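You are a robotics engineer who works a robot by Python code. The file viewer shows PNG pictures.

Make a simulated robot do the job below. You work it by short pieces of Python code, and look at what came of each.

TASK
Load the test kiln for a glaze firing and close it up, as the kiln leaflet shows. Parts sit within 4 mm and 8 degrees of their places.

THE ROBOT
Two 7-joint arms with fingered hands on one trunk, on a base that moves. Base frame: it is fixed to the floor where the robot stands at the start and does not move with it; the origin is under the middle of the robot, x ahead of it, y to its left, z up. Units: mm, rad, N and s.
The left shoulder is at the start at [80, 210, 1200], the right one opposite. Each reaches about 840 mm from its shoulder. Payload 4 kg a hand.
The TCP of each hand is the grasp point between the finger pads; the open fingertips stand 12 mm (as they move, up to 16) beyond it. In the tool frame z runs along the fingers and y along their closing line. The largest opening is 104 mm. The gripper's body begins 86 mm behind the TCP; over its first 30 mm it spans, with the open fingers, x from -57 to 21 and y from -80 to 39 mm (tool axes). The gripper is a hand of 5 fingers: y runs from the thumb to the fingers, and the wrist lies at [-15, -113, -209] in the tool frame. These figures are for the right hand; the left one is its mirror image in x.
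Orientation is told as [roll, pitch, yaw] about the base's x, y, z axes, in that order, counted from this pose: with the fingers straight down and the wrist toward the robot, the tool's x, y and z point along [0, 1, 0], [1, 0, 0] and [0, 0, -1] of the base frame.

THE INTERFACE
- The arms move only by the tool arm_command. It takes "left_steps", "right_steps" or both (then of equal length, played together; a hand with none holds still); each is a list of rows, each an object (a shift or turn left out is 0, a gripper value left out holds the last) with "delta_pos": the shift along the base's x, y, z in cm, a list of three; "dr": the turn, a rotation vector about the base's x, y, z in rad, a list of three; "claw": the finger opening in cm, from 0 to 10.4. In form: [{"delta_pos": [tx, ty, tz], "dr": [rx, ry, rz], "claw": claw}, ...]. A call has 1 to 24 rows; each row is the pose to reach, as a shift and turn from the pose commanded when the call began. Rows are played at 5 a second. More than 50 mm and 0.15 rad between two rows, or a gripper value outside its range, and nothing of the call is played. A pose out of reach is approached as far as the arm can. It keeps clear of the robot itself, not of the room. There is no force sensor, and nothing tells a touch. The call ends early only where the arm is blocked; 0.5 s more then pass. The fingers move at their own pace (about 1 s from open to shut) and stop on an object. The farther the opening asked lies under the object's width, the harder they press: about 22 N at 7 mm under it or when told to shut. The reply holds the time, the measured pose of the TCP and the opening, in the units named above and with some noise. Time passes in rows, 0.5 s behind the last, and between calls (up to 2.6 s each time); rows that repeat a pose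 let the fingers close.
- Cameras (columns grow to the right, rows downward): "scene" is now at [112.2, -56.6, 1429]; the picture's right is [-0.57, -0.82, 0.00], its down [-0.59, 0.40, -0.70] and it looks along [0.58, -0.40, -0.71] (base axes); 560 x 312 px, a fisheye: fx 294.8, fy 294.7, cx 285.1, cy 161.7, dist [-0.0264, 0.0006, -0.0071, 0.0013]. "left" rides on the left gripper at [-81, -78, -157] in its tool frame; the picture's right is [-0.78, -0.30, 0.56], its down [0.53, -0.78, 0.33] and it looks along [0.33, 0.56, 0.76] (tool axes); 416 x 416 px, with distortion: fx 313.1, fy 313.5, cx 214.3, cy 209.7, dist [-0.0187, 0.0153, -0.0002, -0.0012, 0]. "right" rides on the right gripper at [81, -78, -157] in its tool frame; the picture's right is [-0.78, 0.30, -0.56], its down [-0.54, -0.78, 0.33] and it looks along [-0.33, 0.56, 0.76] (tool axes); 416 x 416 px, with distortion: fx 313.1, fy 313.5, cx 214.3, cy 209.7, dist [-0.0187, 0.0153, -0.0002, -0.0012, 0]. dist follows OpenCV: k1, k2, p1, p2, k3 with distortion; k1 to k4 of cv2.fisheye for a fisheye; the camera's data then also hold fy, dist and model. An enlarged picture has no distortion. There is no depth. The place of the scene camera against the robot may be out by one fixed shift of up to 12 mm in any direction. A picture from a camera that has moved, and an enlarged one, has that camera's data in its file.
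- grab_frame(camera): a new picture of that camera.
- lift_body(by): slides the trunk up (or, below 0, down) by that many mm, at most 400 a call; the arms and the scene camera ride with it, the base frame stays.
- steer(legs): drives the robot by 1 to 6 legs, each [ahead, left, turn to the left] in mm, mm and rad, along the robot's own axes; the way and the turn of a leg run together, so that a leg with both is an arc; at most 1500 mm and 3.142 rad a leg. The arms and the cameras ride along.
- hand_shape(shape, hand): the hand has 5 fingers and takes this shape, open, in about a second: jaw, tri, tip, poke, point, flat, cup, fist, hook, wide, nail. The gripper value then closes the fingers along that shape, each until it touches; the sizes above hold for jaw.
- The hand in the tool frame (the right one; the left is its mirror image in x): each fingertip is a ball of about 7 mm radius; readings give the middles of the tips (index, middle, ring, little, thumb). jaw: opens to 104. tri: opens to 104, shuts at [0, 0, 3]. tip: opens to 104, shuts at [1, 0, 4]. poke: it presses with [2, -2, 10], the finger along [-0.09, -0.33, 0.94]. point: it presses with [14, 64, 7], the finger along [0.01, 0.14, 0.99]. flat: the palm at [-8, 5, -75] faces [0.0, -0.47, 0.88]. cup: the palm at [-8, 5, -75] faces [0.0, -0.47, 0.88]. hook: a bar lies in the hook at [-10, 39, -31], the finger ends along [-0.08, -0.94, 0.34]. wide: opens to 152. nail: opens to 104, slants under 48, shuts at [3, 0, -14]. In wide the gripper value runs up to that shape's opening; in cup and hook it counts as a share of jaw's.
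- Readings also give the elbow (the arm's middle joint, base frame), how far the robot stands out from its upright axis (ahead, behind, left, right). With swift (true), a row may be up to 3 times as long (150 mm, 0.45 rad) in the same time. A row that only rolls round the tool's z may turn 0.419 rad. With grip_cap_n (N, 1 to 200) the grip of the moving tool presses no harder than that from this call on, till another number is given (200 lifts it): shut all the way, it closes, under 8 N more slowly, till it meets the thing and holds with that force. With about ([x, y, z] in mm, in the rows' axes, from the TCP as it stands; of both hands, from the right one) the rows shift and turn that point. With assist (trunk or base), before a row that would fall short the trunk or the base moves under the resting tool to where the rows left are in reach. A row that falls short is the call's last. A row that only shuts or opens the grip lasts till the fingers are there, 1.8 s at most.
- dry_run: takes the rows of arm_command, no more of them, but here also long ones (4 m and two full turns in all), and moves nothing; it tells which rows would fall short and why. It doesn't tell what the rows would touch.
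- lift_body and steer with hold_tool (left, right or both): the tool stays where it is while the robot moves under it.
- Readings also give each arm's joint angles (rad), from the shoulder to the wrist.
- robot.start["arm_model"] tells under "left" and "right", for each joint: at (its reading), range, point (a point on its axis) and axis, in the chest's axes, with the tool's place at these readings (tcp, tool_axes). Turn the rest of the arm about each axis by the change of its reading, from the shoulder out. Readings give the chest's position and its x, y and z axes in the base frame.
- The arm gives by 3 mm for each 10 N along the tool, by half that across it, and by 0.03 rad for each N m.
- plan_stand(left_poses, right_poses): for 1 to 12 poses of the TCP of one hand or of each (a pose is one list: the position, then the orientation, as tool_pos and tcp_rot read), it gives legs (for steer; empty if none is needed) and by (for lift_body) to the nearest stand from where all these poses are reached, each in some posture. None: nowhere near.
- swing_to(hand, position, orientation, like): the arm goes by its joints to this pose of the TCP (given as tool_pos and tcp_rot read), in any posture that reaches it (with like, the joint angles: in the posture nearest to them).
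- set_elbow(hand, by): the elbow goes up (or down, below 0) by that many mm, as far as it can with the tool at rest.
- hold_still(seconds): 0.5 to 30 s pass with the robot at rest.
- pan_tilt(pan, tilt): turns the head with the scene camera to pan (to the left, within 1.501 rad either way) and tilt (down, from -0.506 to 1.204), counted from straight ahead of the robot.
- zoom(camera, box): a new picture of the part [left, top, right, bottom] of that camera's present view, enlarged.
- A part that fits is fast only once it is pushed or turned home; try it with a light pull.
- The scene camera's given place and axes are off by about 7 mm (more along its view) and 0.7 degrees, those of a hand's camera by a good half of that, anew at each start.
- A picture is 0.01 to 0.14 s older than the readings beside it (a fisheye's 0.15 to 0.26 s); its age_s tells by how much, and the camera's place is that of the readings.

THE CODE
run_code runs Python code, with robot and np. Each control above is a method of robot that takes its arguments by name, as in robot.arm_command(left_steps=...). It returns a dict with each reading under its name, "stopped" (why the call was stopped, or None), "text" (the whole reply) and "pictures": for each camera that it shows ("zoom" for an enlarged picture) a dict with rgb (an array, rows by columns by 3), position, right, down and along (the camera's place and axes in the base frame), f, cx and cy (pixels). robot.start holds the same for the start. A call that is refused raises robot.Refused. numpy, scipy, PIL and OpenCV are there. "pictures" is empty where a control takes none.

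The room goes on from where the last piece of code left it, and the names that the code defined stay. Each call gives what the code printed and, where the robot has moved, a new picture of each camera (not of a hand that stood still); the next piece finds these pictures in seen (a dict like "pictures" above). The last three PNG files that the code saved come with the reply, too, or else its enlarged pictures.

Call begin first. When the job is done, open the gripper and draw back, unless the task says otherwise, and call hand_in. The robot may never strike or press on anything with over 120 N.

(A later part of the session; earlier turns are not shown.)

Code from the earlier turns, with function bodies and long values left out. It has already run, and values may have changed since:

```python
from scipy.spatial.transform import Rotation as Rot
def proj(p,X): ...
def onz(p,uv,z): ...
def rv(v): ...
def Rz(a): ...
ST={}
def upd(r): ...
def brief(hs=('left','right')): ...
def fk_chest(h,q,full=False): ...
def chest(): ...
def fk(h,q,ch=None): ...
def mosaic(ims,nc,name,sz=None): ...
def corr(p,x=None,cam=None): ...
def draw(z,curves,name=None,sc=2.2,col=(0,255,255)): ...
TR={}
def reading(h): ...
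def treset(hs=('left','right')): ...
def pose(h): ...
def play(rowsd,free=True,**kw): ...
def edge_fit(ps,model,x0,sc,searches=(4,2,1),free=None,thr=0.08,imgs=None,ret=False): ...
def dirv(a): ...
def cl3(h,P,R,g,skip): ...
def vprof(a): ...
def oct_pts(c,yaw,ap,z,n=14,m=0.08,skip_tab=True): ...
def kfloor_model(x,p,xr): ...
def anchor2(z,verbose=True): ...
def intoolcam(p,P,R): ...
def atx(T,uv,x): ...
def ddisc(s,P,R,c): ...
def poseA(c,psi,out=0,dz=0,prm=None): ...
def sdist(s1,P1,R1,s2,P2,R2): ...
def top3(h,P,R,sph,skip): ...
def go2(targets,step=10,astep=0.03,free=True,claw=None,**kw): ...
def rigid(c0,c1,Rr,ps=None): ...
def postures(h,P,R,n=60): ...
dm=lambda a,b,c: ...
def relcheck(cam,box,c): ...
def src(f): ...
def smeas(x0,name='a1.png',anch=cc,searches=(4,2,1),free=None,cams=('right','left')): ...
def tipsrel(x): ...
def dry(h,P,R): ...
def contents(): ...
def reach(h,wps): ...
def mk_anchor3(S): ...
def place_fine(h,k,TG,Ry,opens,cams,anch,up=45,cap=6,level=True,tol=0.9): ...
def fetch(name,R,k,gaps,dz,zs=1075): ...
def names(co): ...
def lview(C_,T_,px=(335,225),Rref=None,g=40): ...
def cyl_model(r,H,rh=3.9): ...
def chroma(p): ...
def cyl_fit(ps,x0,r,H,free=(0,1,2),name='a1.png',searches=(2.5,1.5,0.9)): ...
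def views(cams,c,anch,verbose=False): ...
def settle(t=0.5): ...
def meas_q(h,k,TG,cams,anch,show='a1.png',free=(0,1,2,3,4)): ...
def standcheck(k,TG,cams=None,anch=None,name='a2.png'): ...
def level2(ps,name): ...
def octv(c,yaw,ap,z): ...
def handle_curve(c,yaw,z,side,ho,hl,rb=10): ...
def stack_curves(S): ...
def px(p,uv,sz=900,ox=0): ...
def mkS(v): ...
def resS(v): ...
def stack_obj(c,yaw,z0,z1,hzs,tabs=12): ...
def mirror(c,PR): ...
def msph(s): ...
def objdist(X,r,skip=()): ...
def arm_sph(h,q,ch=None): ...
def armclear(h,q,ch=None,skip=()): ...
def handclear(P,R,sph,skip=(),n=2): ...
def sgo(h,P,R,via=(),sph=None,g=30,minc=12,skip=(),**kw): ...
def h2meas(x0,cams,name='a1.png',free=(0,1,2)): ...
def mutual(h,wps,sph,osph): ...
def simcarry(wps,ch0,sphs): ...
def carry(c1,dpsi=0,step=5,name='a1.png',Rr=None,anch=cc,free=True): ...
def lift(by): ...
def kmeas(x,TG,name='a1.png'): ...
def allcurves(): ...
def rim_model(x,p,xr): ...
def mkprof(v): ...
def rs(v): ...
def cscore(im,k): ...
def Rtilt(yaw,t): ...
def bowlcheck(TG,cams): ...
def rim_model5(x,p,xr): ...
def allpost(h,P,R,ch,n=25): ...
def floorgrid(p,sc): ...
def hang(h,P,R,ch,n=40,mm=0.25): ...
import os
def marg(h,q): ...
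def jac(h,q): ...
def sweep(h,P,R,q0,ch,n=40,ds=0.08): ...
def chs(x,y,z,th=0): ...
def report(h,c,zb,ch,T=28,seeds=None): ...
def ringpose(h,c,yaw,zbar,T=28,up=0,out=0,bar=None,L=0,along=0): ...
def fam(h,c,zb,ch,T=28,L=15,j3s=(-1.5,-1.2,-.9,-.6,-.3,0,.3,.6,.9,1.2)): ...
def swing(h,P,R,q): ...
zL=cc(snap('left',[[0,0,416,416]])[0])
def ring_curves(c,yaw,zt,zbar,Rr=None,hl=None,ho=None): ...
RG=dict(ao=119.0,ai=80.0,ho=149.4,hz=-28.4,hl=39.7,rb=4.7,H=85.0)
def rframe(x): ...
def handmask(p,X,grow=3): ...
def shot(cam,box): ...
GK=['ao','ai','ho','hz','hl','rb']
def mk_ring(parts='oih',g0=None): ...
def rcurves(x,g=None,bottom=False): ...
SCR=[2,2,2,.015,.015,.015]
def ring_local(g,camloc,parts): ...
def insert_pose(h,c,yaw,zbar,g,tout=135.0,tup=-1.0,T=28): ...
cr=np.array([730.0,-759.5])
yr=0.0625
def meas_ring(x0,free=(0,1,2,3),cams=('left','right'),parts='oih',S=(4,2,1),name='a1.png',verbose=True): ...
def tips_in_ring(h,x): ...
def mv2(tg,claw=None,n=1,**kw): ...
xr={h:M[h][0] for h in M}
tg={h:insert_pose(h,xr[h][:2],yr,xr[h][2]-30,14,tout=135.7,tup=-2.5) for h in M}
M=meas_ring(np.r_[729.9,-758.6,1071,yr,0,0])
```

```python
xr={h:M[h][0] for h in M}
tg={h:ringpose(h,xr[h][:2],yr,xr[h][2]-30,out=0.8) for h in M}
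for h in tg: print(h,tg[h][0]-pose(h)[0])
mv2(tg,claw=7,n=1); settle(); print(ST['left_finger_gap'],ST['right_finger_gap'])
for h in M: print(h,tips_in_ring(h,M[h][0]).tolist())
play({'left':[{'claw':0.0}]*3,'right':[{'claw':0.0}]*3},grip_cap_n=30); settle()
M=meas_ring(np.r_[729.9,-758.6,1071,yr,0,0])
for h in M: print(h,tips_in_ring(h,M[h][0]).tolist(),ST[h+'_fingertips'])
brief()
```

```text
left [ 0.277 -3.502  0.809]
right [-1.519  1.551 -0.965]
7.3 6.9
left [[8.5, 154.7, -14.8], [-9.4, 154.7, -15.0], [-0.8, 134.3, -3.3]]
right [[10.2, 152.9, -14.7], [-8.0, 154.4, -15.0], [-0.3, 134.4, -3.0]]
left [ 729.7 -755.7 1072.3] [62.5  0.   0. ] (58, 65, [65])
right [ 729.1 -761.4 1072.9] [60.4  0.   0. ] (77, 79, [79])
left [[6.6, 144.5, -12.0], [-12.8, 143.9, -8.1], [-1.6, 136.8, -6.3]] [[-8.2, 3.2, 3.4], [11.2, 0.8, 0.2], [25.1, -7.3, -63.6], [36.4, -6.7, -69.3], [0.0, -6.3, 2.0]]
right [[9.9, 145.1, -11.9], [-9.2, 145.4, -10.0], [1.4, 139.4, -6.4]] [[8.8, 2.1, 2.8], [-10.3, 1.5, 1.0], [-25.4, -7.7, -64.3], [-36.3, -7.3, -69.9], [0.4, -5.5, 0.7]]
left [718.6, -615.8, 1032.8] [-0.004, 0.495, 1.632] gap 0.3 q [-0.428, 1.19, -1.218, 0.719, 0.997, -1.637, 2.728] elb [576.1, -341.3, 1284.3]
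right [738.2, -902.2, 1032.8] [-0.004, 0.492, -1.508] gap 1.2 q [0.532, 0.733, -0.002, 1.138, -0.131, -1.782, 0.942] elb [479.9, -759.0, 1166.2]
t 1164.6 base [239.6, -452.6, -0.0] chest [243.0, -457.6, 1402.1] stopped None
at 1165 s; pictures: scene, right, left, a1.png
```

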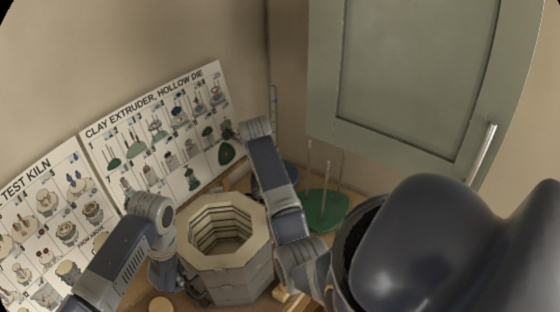

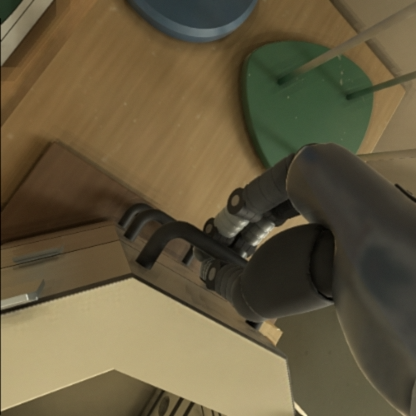

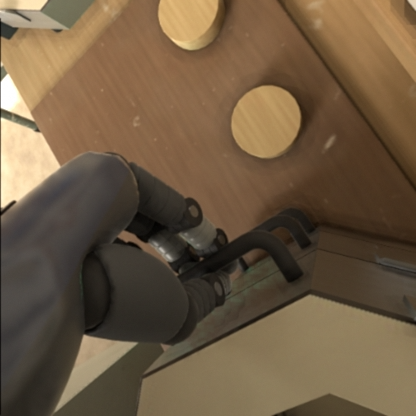

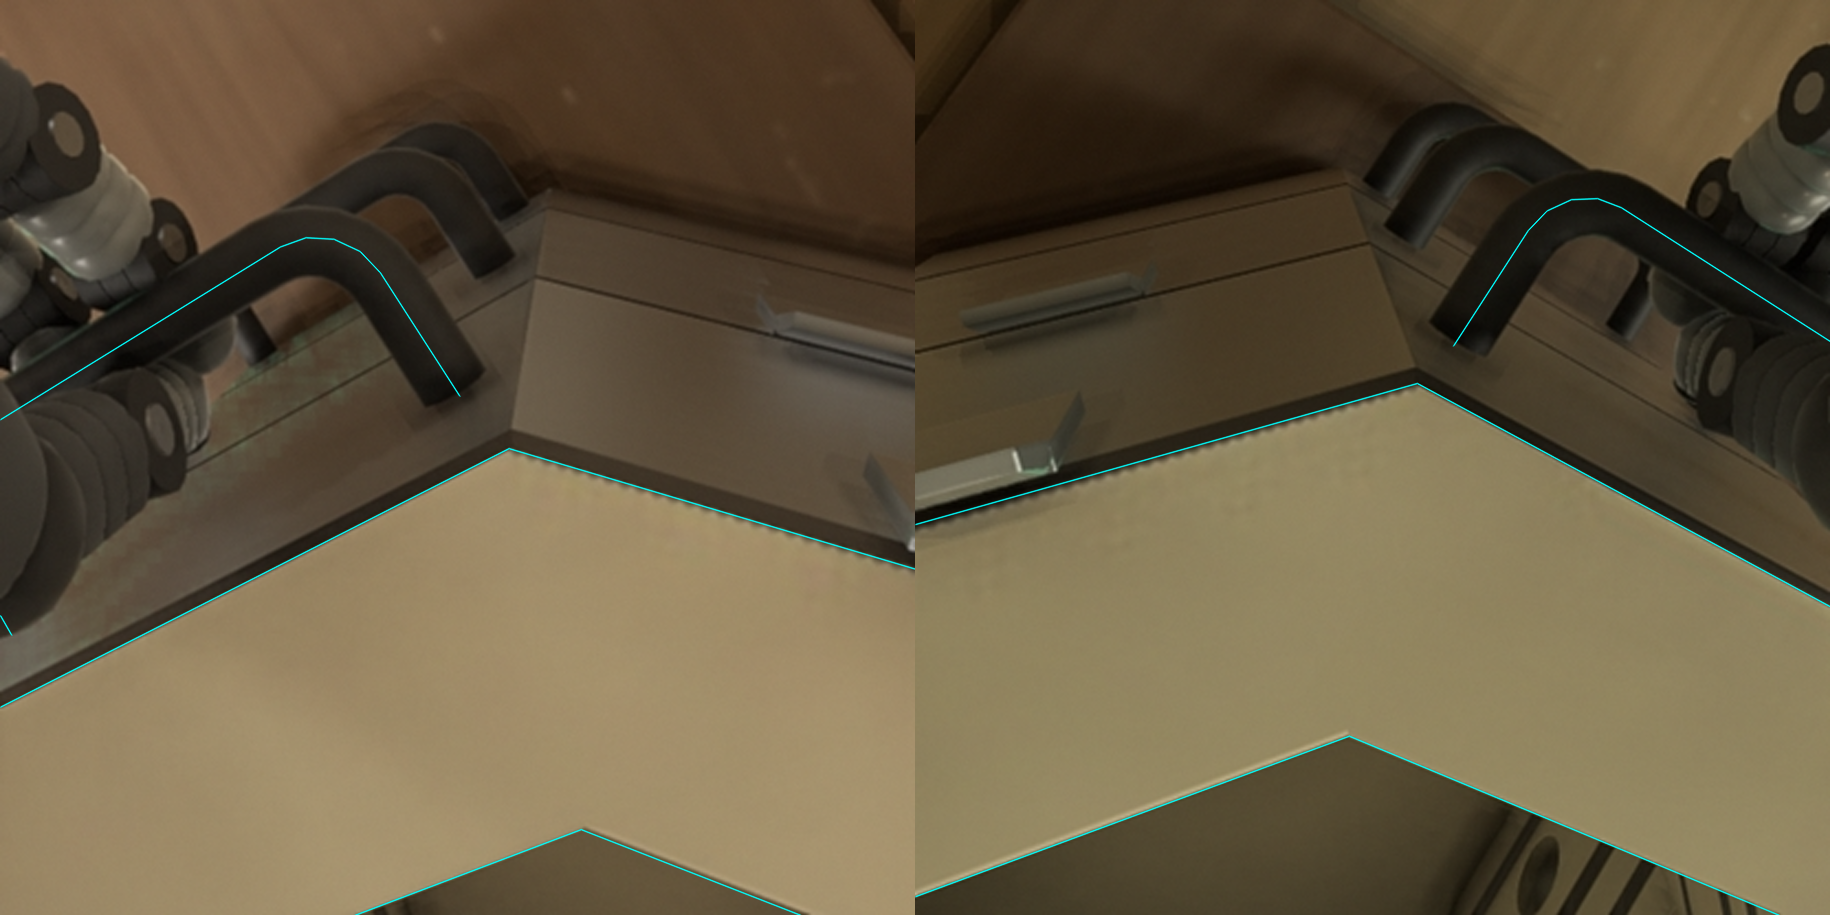

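```python
def avg_read(n=4):
    A={h:[] for h in('left','right')}
    for i in range(n):
        settle()
        for h in A: A[h].append(reading(h))
    for h in A:
        P=np.mean([a[0] for a in A[h]],0); R=Rot.from_matrix([a[1] for a in A[h]]).mean().as_matrix(); TR[h]=dict(P=P,R=R,v=0.4/n,rv=1.2/n,cam=False)
def bar_in_hand(h,x,g=None):
    g=g or RG; c,R=rframe(x); sd=1 if h=='left' else -1; P,Rh=pose(h); return (Rh.T@(c+R@[0,sd*g['ho'],g['hz']]-P)).round(1)
avg_read(3); M=meas_ring(np.r_[729.9,-758.6,1071,yr,0,0],name=None)
for h in M: print(h,pose(h)[0].round(1),bar_in_hand(h,M[h][0]))
P_before={h:pose(h) for h in M}
upd(robot.lift_body(by=9)); avg_read(3)
M=meas_ring(np.r_[729.9,-758.6,1075,yr,0,0])
for h in M: print(h,(pose(h)[0]-P_before[h][0]).round(1),bar_in_hand(h,M[h][0]),ST[h+'_fingertips'])
brief()
```

```text
left [ 729.5 -758.4 1070.8] [66.2  0.   0. ] (64, 67, [67])
right [ 728.6 -758.8 1072.4] [62.7  0.   0. ] (81, 82, [82])
left [ 718.8 -615.7 1032.8] [-1.2  1.7 -9.9]
right [ 737.9 -902.6 1032.7] [ -0.3  -0.  -11. ]
left [ 730.8 -759.2 1077.4] [83.9  0.   0. ] (61, 65, [65])
right [ 730.3 -758.3 1077.5] [59.7  0.   0. ] (78, 80, [80])
left [ 0.1 -1.   7.3] [ 0.3  2.1 -9.3] [[-5.5, 4.3, 4.5], [11.2, 0.8, 0.2], [24.7, -4.9, -64.7], [37.9, -5.7, -70.5], [1.1, -4.6, 0.8]]
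right [ 1.1 -0.1  6.1] [-0.2 -0.2 -9.9] [[9.2, 1.5, 3.7], [-11.9, -2.1, -0.2], [-25.1, -3.7, -65.2], [-37.5, -5.2, -70.3], [1.1, -6.4, 1.6]]
left [719.2, -616.9, 1040.4] [-0.001, 0.492, 1.634] gap 0.0 q [-0.422, 1.192, -1.237, 0.724, 1.011, -1.632, 2.735] elb [575.2, -339.8, 1293.0]
right [738.9, -902.6, 1038.9] [-0.008, 0.493, -1.511] gap 0.3 q [0.531, 0.728, 0.002, 1.138, -0.133, -1.778, 0.942] elb [477.8, -756.9, 1172.9]
t 1168.6 base [239.6, -452.6, -0.0] chest [244.3, -458.1, 1410.6] stopped None
at 1169 s; pictures: scene, right, left, a1.png
```

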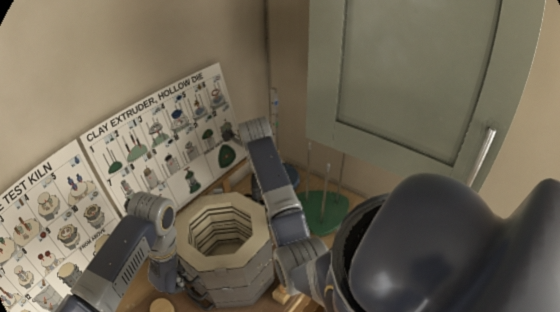

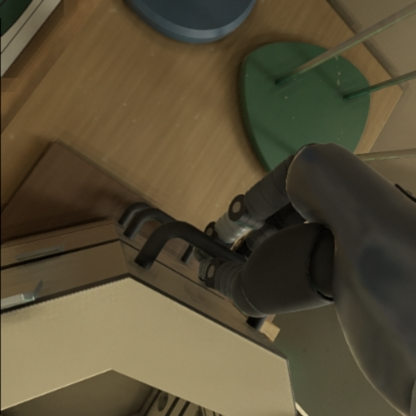

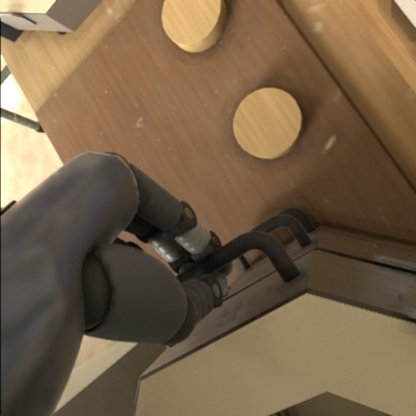

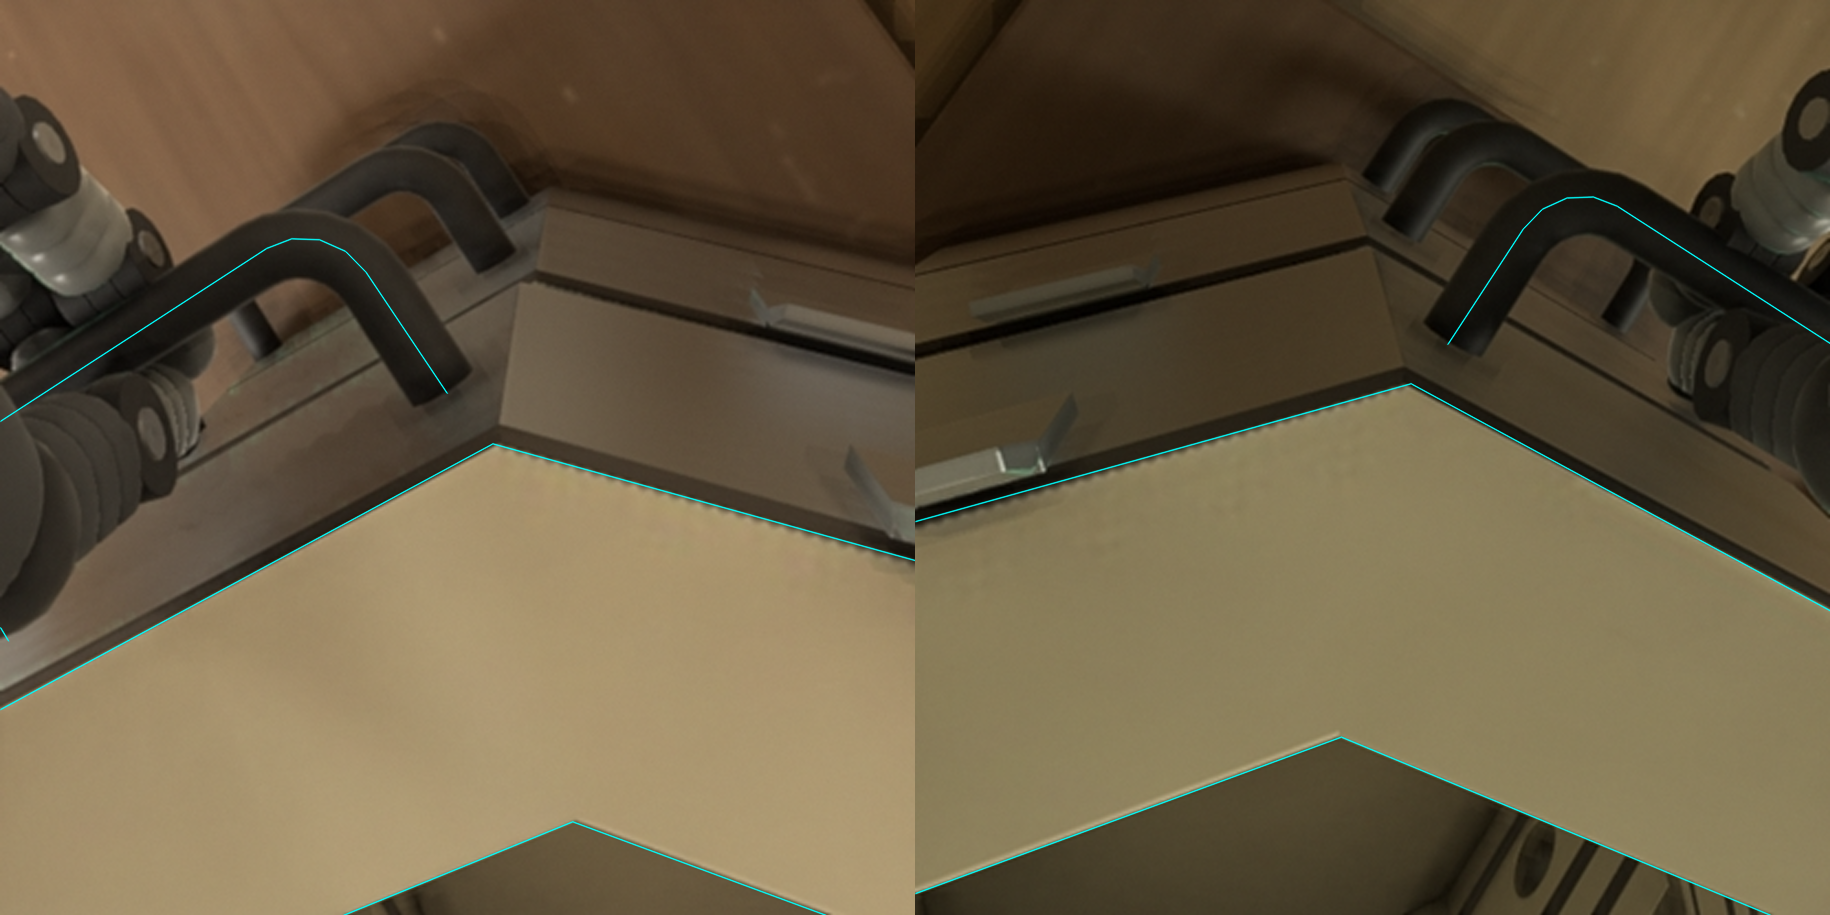

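```python
upd(robot.pan_tilt(pan=-0.65,tilt=0.95)); settle()
def sshot(X,w):
    p=corr(robot.grab_frame(camera='scene')['pictures']['scene'],cam='scene'); u,v=proj(p,X); u=np.clip(u,w/2,560-w/2); v=np.clip(v,w/2,312-w/2)
    return shot('scene',[round(u-w/2),round(v-w/2),round(u-w/2)+w,round(v-w/2)+w])
pS=sshot([730,-759,1030],150)
x0=np.r_[730,-758.8,1077,yr,0,0]
xs,info=edge_fit([pS],mk_ring('oi'),x0,SCR,(5,2.5,1.2),thr=0.06); print(xs[:3],xs[3:]*1000,info)
xj,info=edge_fit([M['left'][1],M['right'][1]],mk_ring('oih'),x0,SCR,(4,2,1.0),thr=0.06); print(xj[:3],xj[3:]*1000,info)
for h in M:
    x,info=edge_fit([M[h][1]],mk_ring('oih'),xj,SCR,(2,1.0),thr=0.06); print(h,x[:3],x[3:]*1000,info)
draw(pS,rcurves(xs),'a1.png',sc=2)
```

```text
[ 729.577 -759.367 1079.632] [73.737  5.374 -2.306] (157, 173, [173])
[ 729.525 -758.7   1078.354] [69.748 -0.037 19.704] (128, 138, [59, 79])
left [ 730.75  -759.346 1076.558] [83.227  7.016  4.06 ] (60, 64, [64])
right [ 729.88  -758.306 1077.015] [64.018 -6.127  6.074] (80, 81, [81])
at 1170 s; pictures: scene, a1.png
```

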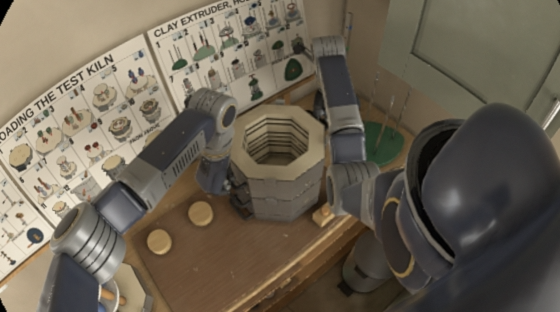

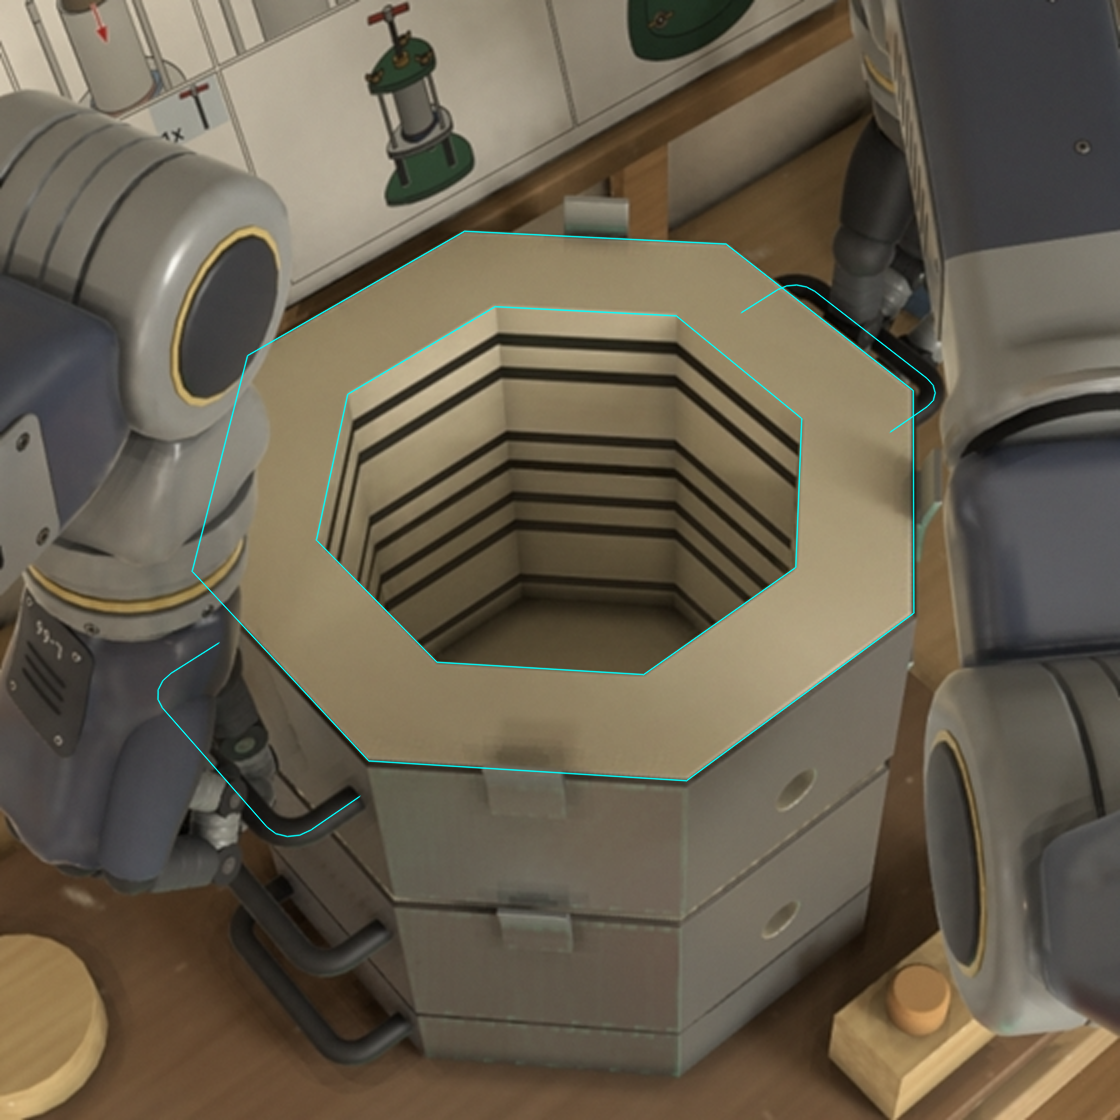

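```python
def rlift(by):
    r=upd(robot.lift_body(by=by)); assert not r['stopped'],r['stopped']; treset()
def rmove(d=(0,0,0),rot=(0,0,0),c=None,step=5,astep=0.01):
    ps={h:pose(h) for h in('left','right')}; c=(ps['left'][0]+ps['right'][0])/2 if c is None else np.array(c)
    tg=rigid(c,c+np.array(d,float),rv(rot),ps); n=max(1,int(np.ceil(max(np.linalg.norm(d)/step,np.linalg.norm(rot)/astep))))
    if n>3:
        for h in tg: assert reach(h,[tg[h]]),h
    go2([tg],step=step,astep=astep,free=False)
rlift(16); rmove((-15,0,0),step=4); settle(); treset(); brief()
upd(robot.pan_tilt(pan=1.1,tilt=1.1)); settle()
p=corr(robot.grab_frame(camera='scene')['pictures']['scene'],cam='scene'); p['corrd']=1
def foot(x,y,z,ap=250): 
    o=octv((x,y),0,ap,z); return np.array([a+(b-a)*t for a,b in zip(o[:-1],o[1:]) for t in np.linspace(0,1,6)])
draw(p,[foot(181,153,0,270),foot(181,153,300,270)],'a1.png',sc=3)
```

```text
note left reading off by [ 1.6 -0.8  3.1] [-0.887 -1.822  0.946]
left [705.0, -616.6, 1057.5] [-0.002, 0.494, 1.633] gap 0.0 q [-0.401, 1.173, -1.239, 0.806, 1.002, -1.658, 2.787] elb [575.8, -334.8, 1304.4]
right [724.8, -902.4, 1055.3] [-0.008, 0.495, -1.509] gap 0.3 q [0.546, 0.688, 0.005, 1.21, -0.133, -1.808, 0.92] elb [469.2, -754.5, 1182.0]
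t 1172.9 base [239.6, -452.6, -0.0] chest [243.0, -457.1, 1426.2] stopped None
at 1176 s; pictures: scene, right, left, a1.png
```

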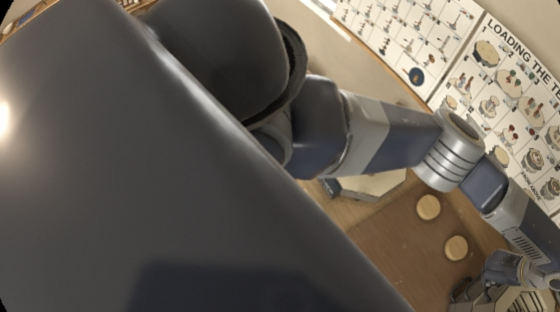

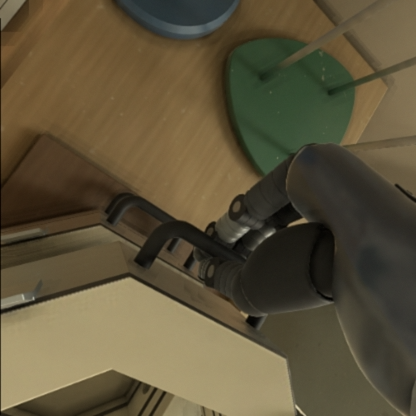

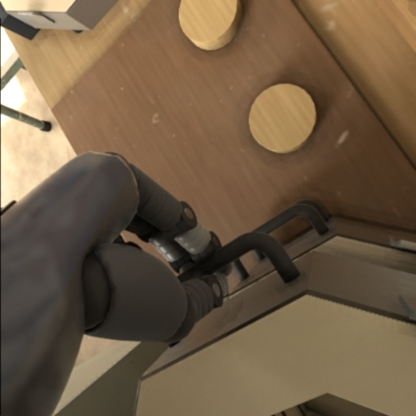

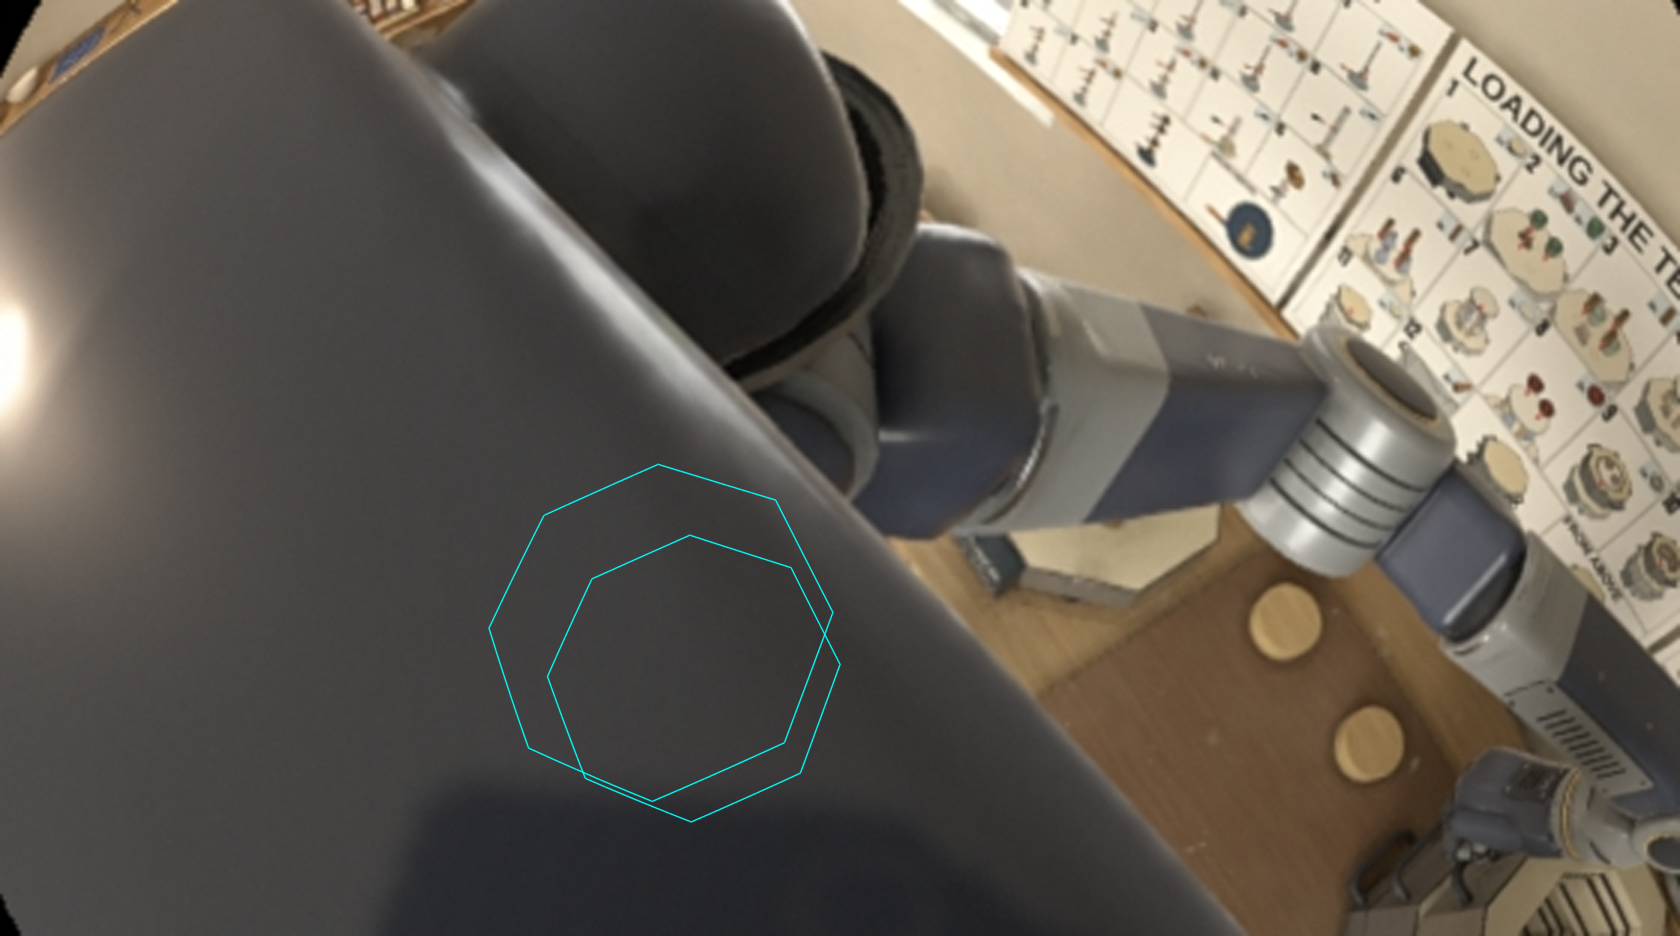

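```python
print('leg foot',onz(zL,(62,131),0))
upd(robot.pan_tilt(pan=-0.55,tilt=0.95)); settle()
pl=shot('left',[0,0,416,416])
mosaic([draw(zL,[foot(196,153,0,250),foot(196,153,300,250)],sc=2.2),draw(pl,[foot(196,153,0,250),foot(196,153,300,250)],sc=2.2)],2,'a1.png')
print(sorted(os.listdir('pics'))[:12],len(os.listdir('pics')))
```

```text
leg foot [-228.537  333.626    0.   ]
['000_left.json', '000_left.png', '000_right.json', '000_right.png', '000_scene.json', '000_scene.png', '001_left.json', '001_left.png', '001_right.json', '001_right.png', '001_scene.json', '001_scene.png'] 3818
at 1178 s; pictures: scene, a1.png
```

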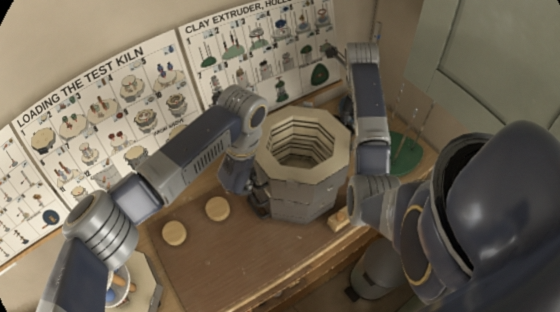

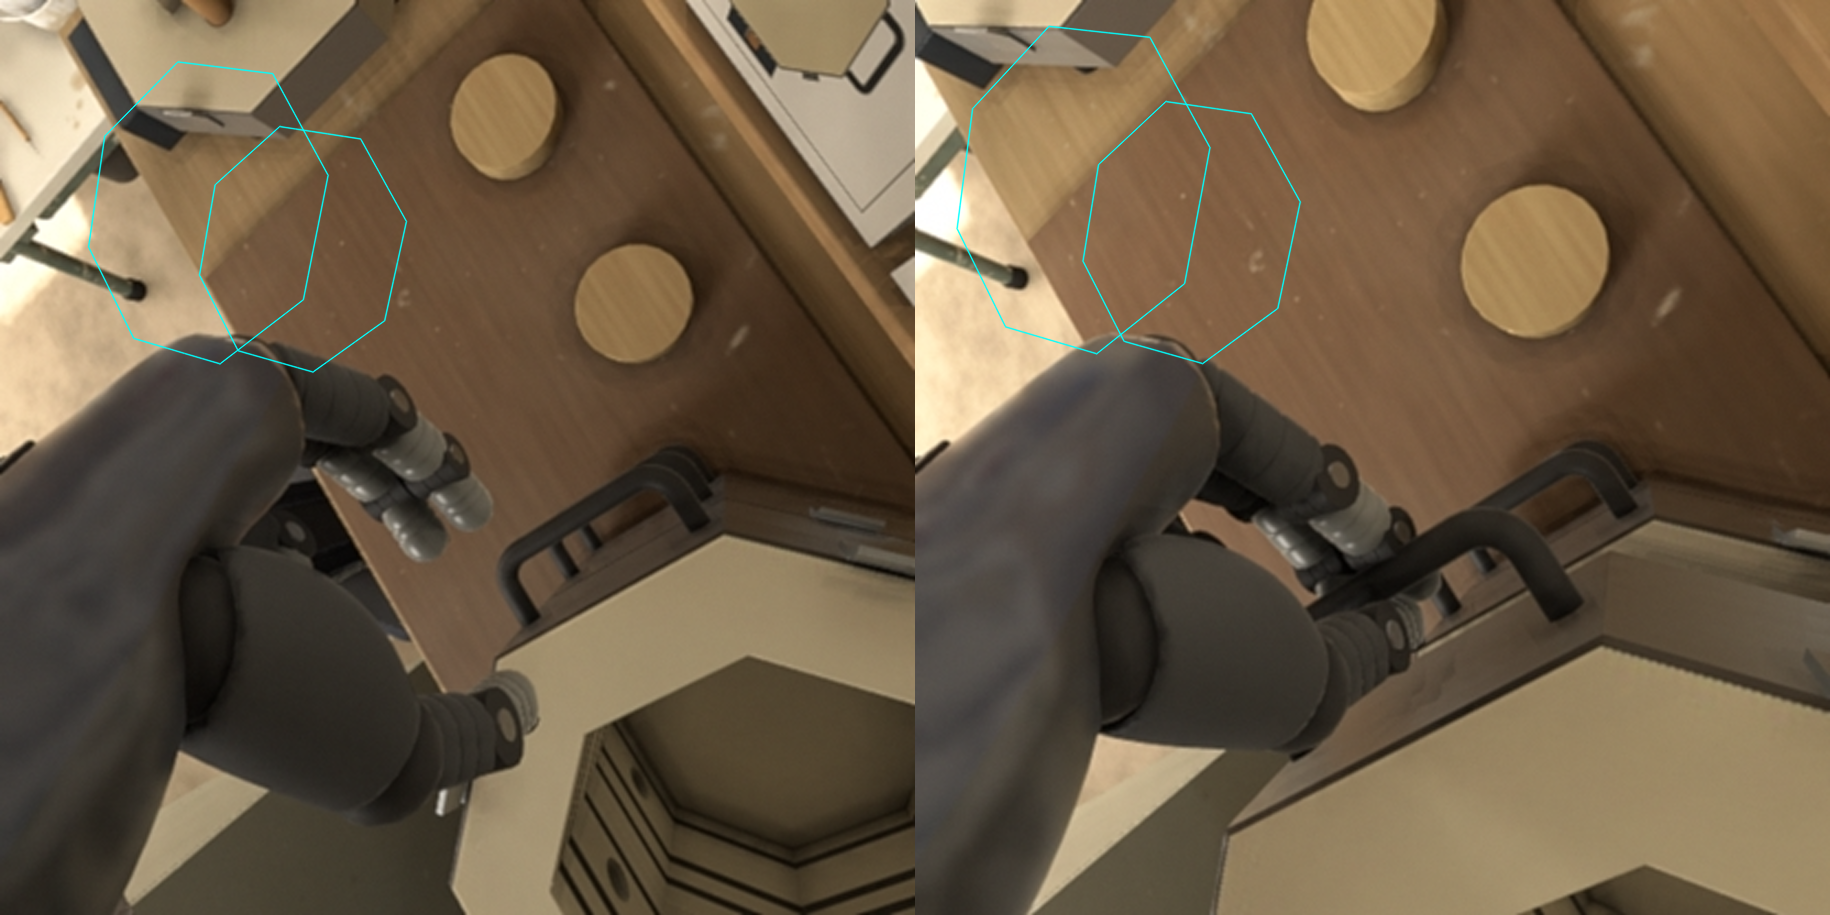

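```python
for z in(700,760): print([onz(zL,uv,z).round(0) for uv in((3,118),(55,62))])
def ik_j3(h,P,R,q0,ch):
    c,C=ch; pos=C.T@(np.array(P)-c); Rr=C.T@R; q=np.array(q0,float); k=[0,1,3,4,5,6]
    for i in range(40):
        Pp,T,pts,axs=fk_chest(h,q,True); e=np.r_[pos-Pp,200*Rot.from_matrix(Rr@T.T).as_rotvec()]
        if np.linalg.norm(e)<0.2: break
        J=np.r_[np.cross(axs,Pp-pts).T,200*axs.T][:,k]; dq=np.linalg.solve(J.T@J+10*np.eye(6),J.T@e); q[k]+=dq*min(1,0.3/np.abs(dq).max())
    return q
chn=chest()
for h in('left','right'):
    q=np.array(ST[h+'_joint angles']); P,R=pose(h)
    for d in((0,0,0),(50,60,0),(90,130,0),(120,190,0),(120,190,55),(135,230,55),(135,300,55)):
        q=ik_j3(h,P+d,R,q,chn); print(h,d,q.round(2),round(marg(h,q),2),fk(h,q)[2][3].round(0))
```

```text
[array([159., -17., 700.]), array([387.,  -8., 700.])]
[array([221., -74., 760.]), array([427., -66., 760.])]
left (0, 0, 0) [-0.42  1.18 -1.24  0.77  1.01 -1.65  2.77] 0.23 [ 579. -338. 1305.]
left (50, 60, 0) [-0.26  1.17 -1.24  0.78  0.99 -1.64  2.63] 0.37 [ 589. -297. 1304.]
left (90, 130, 0) [-0.09  1.17 -1.24  0.81  0.96 -1.63  2.48] 0.37 [ 593. -251. 1302.]
left (120, 190, 0) [ 0.03  1.17 -1.24  0.79  0.95 -1.61  2.35] 0.39 [ 593. -218. 1304.]
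left (120, 190, 55) [ 0.05  1.27 -1.24  0.87  1.02 -1.72  2.38] 0.29 [ 602. -210. 1329.]
left (135, 230, 55) [ 0.13  1.27 -1.24  0.85  1.01 -1.71  2.29] 0.3 [ 599. -189. 1330.]
left (135, 300, 55) [ 0.31  1.24 -1.24  0.95  0.99 -1.72  2.19] 0.29 [ 582. -141. 1323.]
right (0, 0, 0) [ 0.55  0.7   0.    1.18 -0.13 -1.8   0.92] 0.21 [ 473. -757. 1184.]
right (50, 60, 0) [ 0.38  0.76  0.    1.08 -0.15 -1.78  1.09] 0.23 [ 498. -736. 1194.]
right (90, 130, 0) [ 0.22  0.82  0.    0.98 -0.15 -1.76  1.25] 0.25 [ 521. -709. 1206.]
right (120, 190, 0) [ 0.09  0.9   0.    0.85 -0.16 -1.72  1.38] 0.28 [ 541. -685. 1222.]
right (120, 190, 55) [ 0.09  0.96  0.    0.93 -0.16 -1.86  1.36] 0.14 [ 553. -686. 1237.]
right (135, 230, 55) [ 0.02  1.01  0.    0.84 -0.16 -1.84  1.45] 0.17 [ 563. -668. 1248.]
right (135, 300, 55) [-0.12  1.02  0.    0.81 -0.16 -1.84  1.58] 0.16 [ 564. -635. 1252.]
at 1178 s; pictures: none, as the robot has not moved
```

```python
rlift(37); 
r=upd(robot.steer(legs=[[0,100,0]])); assert not r['stopped']; treset(); brief()
r=upd(robot.steer(legs=[[-164,0,0]])); assert not r['stopped']; avg_read(2); brief()
def guess_ring():
    PL,PR=pose('left')[0],pose('right')[0]; c=(PL+PR)/2; d=PL-PR; return np.r_[c[0],c[1],c[2]+38.5,np.arctan2(d[1],d[0])-np.pi/2,0,0]
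M=meas_ring(guess_ring(),S=(5,2.5,1))
for h in M: print(h,bar_in_hand(h,M[h][0]),ST[h+'_fingertips'])
```

```text
left [704.8, -511.9, 1094.3] [-0.003, 0.495, 1.633] gap 0.0 q [-0.398, 1.175, -1.25, 0.808, 1.011, -1.655, 2.789] elb [576.8, -232.8, 1344.1]
right [722.9, -799.6, 1093.4] [-0.008, 0.491, -1.513] gap 0.3 q [0.548, 0.688, 0.0, 1.21, -0.133, -1.808, 0.925] elb [462.6, -656.1, 1218.0]
t 1181.0 base [237.3, -354.4, 0.003] chest [243.7, -353.5, 1463.3] stopped None
left [542.1, -517.3, 1093.1] [-0.004, 0.49, 1.629] gap 0.0 q [-0.394, 1.171, -1.248, 0.815, 1.005, -1.656, 2.793] elb [416.1, -233.8, 1341.5]
right [560.1, -803.0, 1092.1] [-0.013, 0.495, -1.522] gap 0.3 q [0.545, 0.688, 0.002, 1.21, -0.136, -1.813, 0.93] elb [306.3, -657.4, 1216.9]
t 1184.1 base [73.5, -355.3, -0.0] chest [82.6, -359.1, 1462.0] stopped None
left [ 555.3 -659.9 1130.5] [71.3  0.   0. ] (53, 55, [55])
right [ 556.8 -658.4 1130.6] [25.6  0.   0. ] (71, 77, [77])
left [-2.5  1.6 -9. ] [[-9.8, 3.6, 5.1], [9.3, -2.0, 0.9], [24.7, -4.9, -64.7], [37.9, -5.7, -70.5], [-2.8, -5.6, 3.3]]
right [-0.1  0.3 -9.7] [[8.0, 2.3, 3.6], [-10.1, -2.3, 0.2], [-25.1, -3.7, -65.2], [-37.5, -5.2, -70.3], [1.8, -5.6, 2.7]]
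at 1184 s; pictures: scene, right, left, a1.png
```

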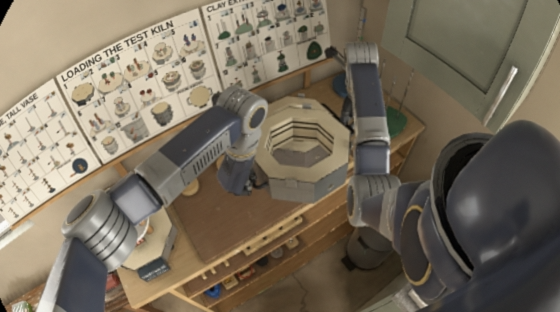

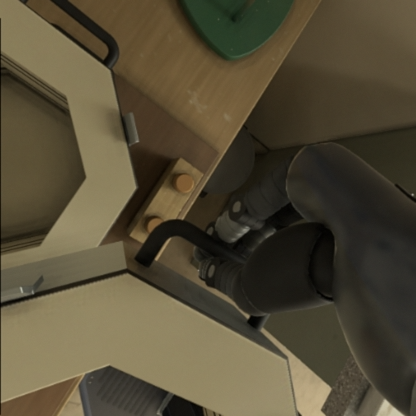

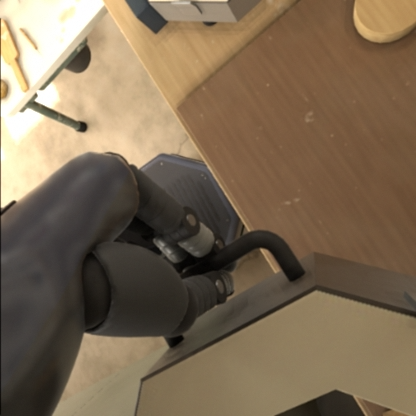

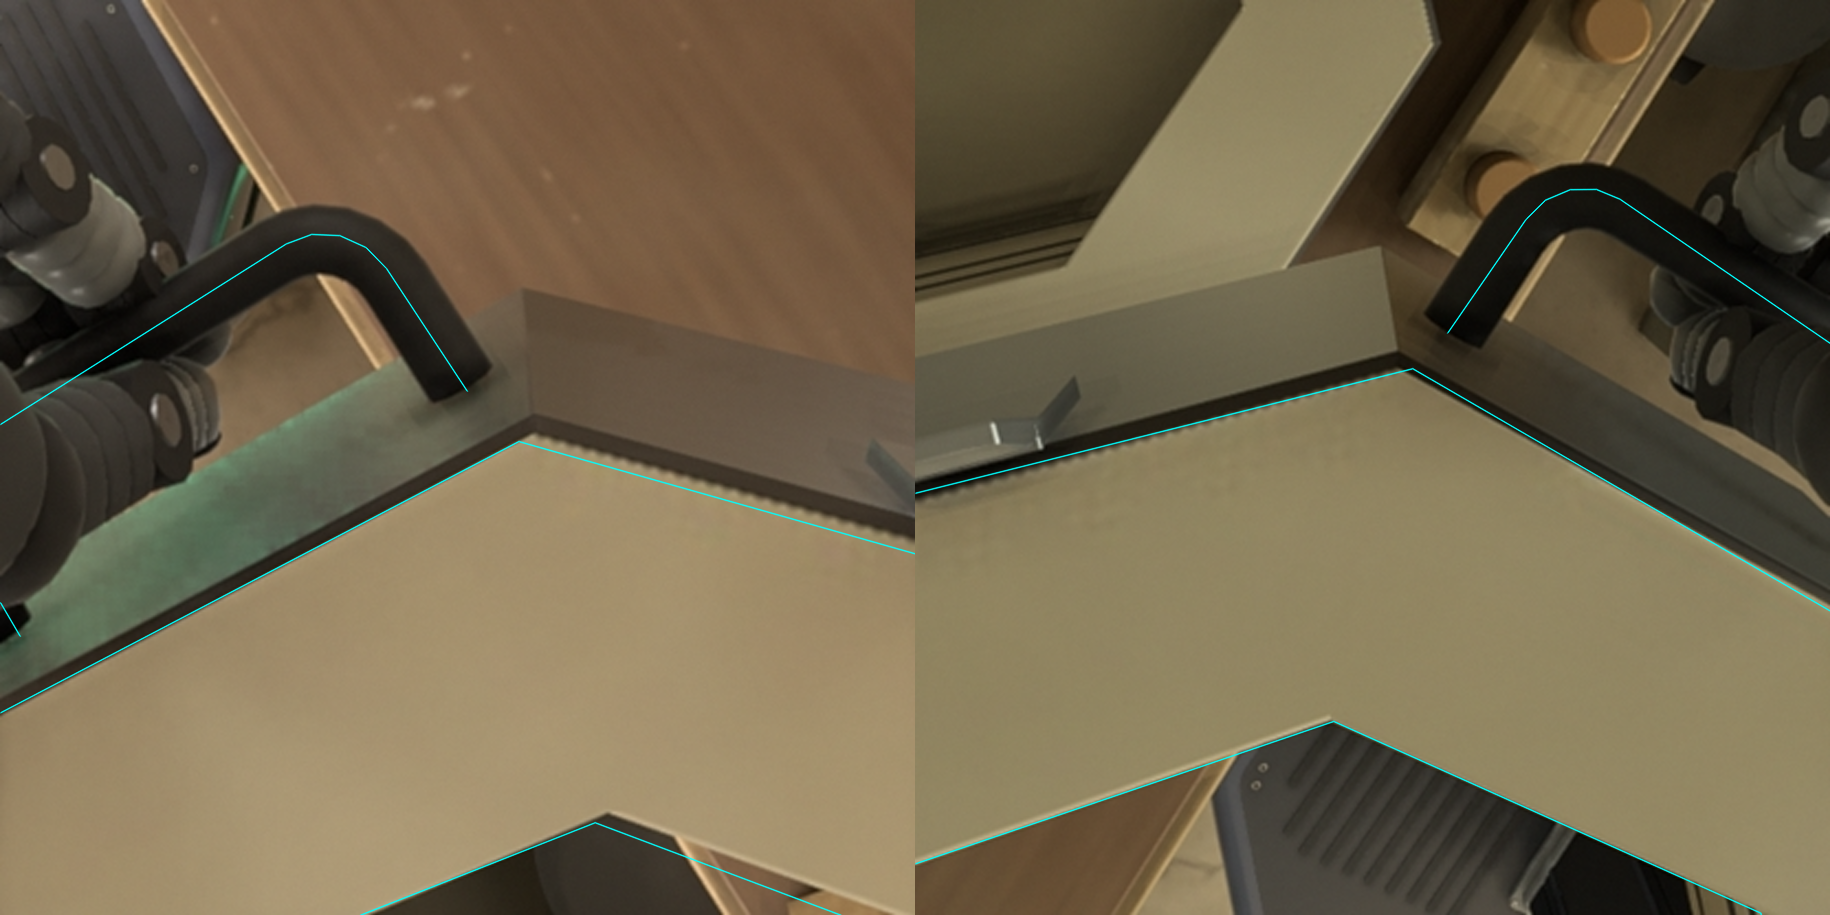

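```python
def full_ring(x0=None,name='a1.png',w=150,verbose=True,S=(6,3,1.5,0.8)):
    x0=guess_ring() if x0 is None else x0
    pl=shot('left',[176,176,416,416]); pr=shot('right',[0,176,240,416]); pS=sshot(x0[:3]-[0,0,20],w)
    xs,i0=edge_fit([pS],mk_ring('oi'),x0,SCR,(8,4,2,1),thr=0.06)
    xh,i1=edge_fit([pl,pr],mk_ring('oih'),np.r_[x0[:2]+(xs[:2]-x0[:2])*0.7,x0[2],xs[3:]],SCR,S,thr=0.06)
    out={'scene':(xs,pS),'both':(xh,None)}
    if verbose: print('scene',xs[:3].round(1),(xs[3:]*1000).round(1),i0); print('hands',xh[:3].round(1),(xh[3:]*1000).round(1),i1)
    for h,p in(('left',pl),('right',pr)):
        x,i=edge_fit([p],mk_ring('oih'),xh,SCR,(2,1),thr=0.06); out[h]=(x,p)
        if verbose: print(h,x[:3].round(1),(x[3:]*1000).round(1),i,'bar',bar_in_hand(h,x))
    if name: mosaic([draw(pl,rcurves(out['left'][0]),sc=1.5),draw(pr,rcurves(out['right'][0]),sc=1.5),draw(pS,rcurves(xs),sc=624/560)],3,name)
    return out
M=full_ring()
```

```text
scene [ 562.8 -666.6 1121. ] [ 52.5 -21.7  75.4] (124, 141, [141])
hands [ 557.  -663.5 1130.1] [ 47.1  23.  171.5] (46, 49, [37, 12])
left [ 556.4 -663.  1131. ] [ 44.4   8.3 165.3] (36, 41, [41]) bar [ -2.7  -2.4 -10.7]
right [ 567.6 -662.  1139.1] [-23.7  17.9 114.1] (19, 22, [22]) bar [ -0.4  -0.1 -16.8]
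at 1184 s; pictures: a1.png
```

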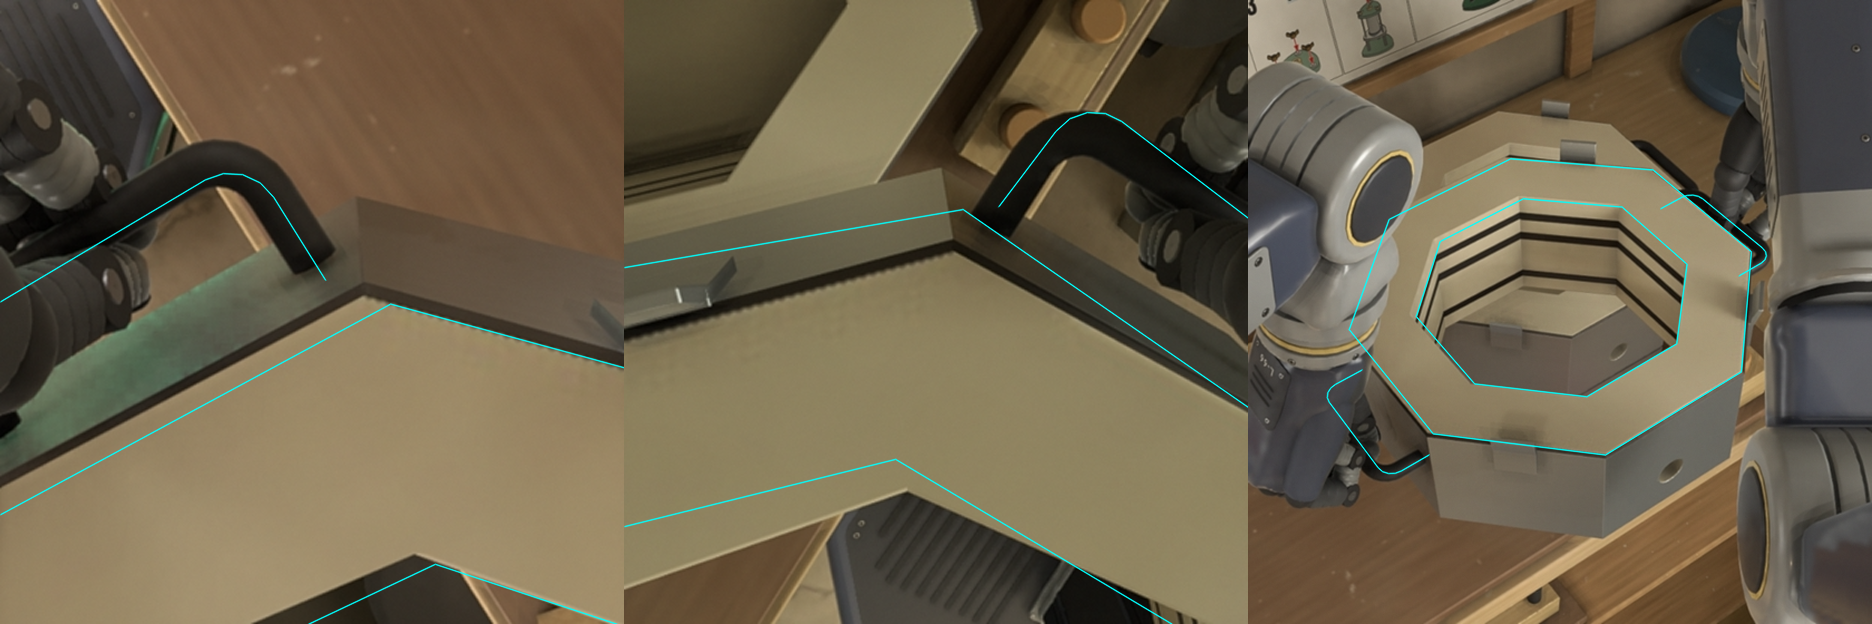

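```python
BH={'left':np.array([-1.0,1.6,-9.2]),'right':np.array([-0.1,0.2,-9.8])}
def ring_from_hands(ty,g=None):
    g=g or RG; B={h:pose(h)[0]+pose(h)[1]@BH[h] for h in BH}; d=B['left']-B['right']; yaw=np.arctan2(d[1],d[0])-np.pi/2; roll=np.arcsin(d[2]/np.linalg.norm(d))
    t=(Rz(yaw)@[roll,ty,0]); R=rv(t)@Rz(yaw); c=(B['left']+B['right'])/2-R@[0,0,g['hz']]; return np.r_[c,yaw,t[0],t[1]]
def full_ring(name='a1.png',w=150,verbose=True,tys=(-.08,-.04,0,.04,.08,.12),ps=None,parts='oih',sparts='oi',g=None):
    x0=ring_from_hands(0,g)
    pl,pr,pS=ps or (shot('left',[176,176,416,416]),shot('right',[0,176,240,416]),sshot(x0[:3]-[0,0,20],w))
    best=None
    for ty in tys:
        x,i=edge_fit([pl,pr],mk_ring(parts,g),ring_from_hands(ty,g),SCR,(2.5,1.2),thr=0.06)
        if best is None or i[0]>best[1][0]: best=(x,i)
    xh,i1=best; xs,i0=edge_fit([pS],mk_ring(sparts,g),xh,SCR,(4,2,1),thr=0.06)
    out={'scene':(xs,pS),'both':(xh,None)}
    if verbose: print('hands',xh[:3].round(1),(xh[3:]*1000).round(1),i1); print('scene',xs[:3].round(1),(xs[3:]*1000).round(1),i0)
    for h,p in(('left',pl),('right',pr)):
        x,i=edge_fit([p],mk_ring(parts,g),xh,SCR,(2,1),thr=0.06); out[h]=(x,p)
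        if verbose: print(h,x[:3].round(1),(x[3:]*1000).round(1),i,'bar',bar_in_hand(h,x,g))
    if name: mosaic([draw(pl,rcurves(out['left'][0],g,bottom=True),sc=1.5),draw(pr,rcurves(out['right'][0],g,bottom=True),sc=1.5),draw(pS,rcurves(xs,g),sc=624/560)],3,name)
    return out
M=full_ring(ps=(M['left'][1],M['right'][1],M['scene'][1]))
```

```text
hands [ 554.7 -659.3 1132.2] [54.3 -5.2 60. ] (122, 137, [59, 78])
scene [ 556.9 -660.8 1131.2] [54.2 -8.3 87.6] (130, 156, [156])
left [ 556.1 -660.  1130.2] [67.6  3.9 52.8] (65, 68, [68]) bar [-2.3  1.2 -9.9]
right [ 554.6 -658.9 1131.1] [51.3 -6.7 51.3] (77, 77, [77]) bar [  0.1   0.2 -11. ]
at 1184 s; pictures: a1.png
```

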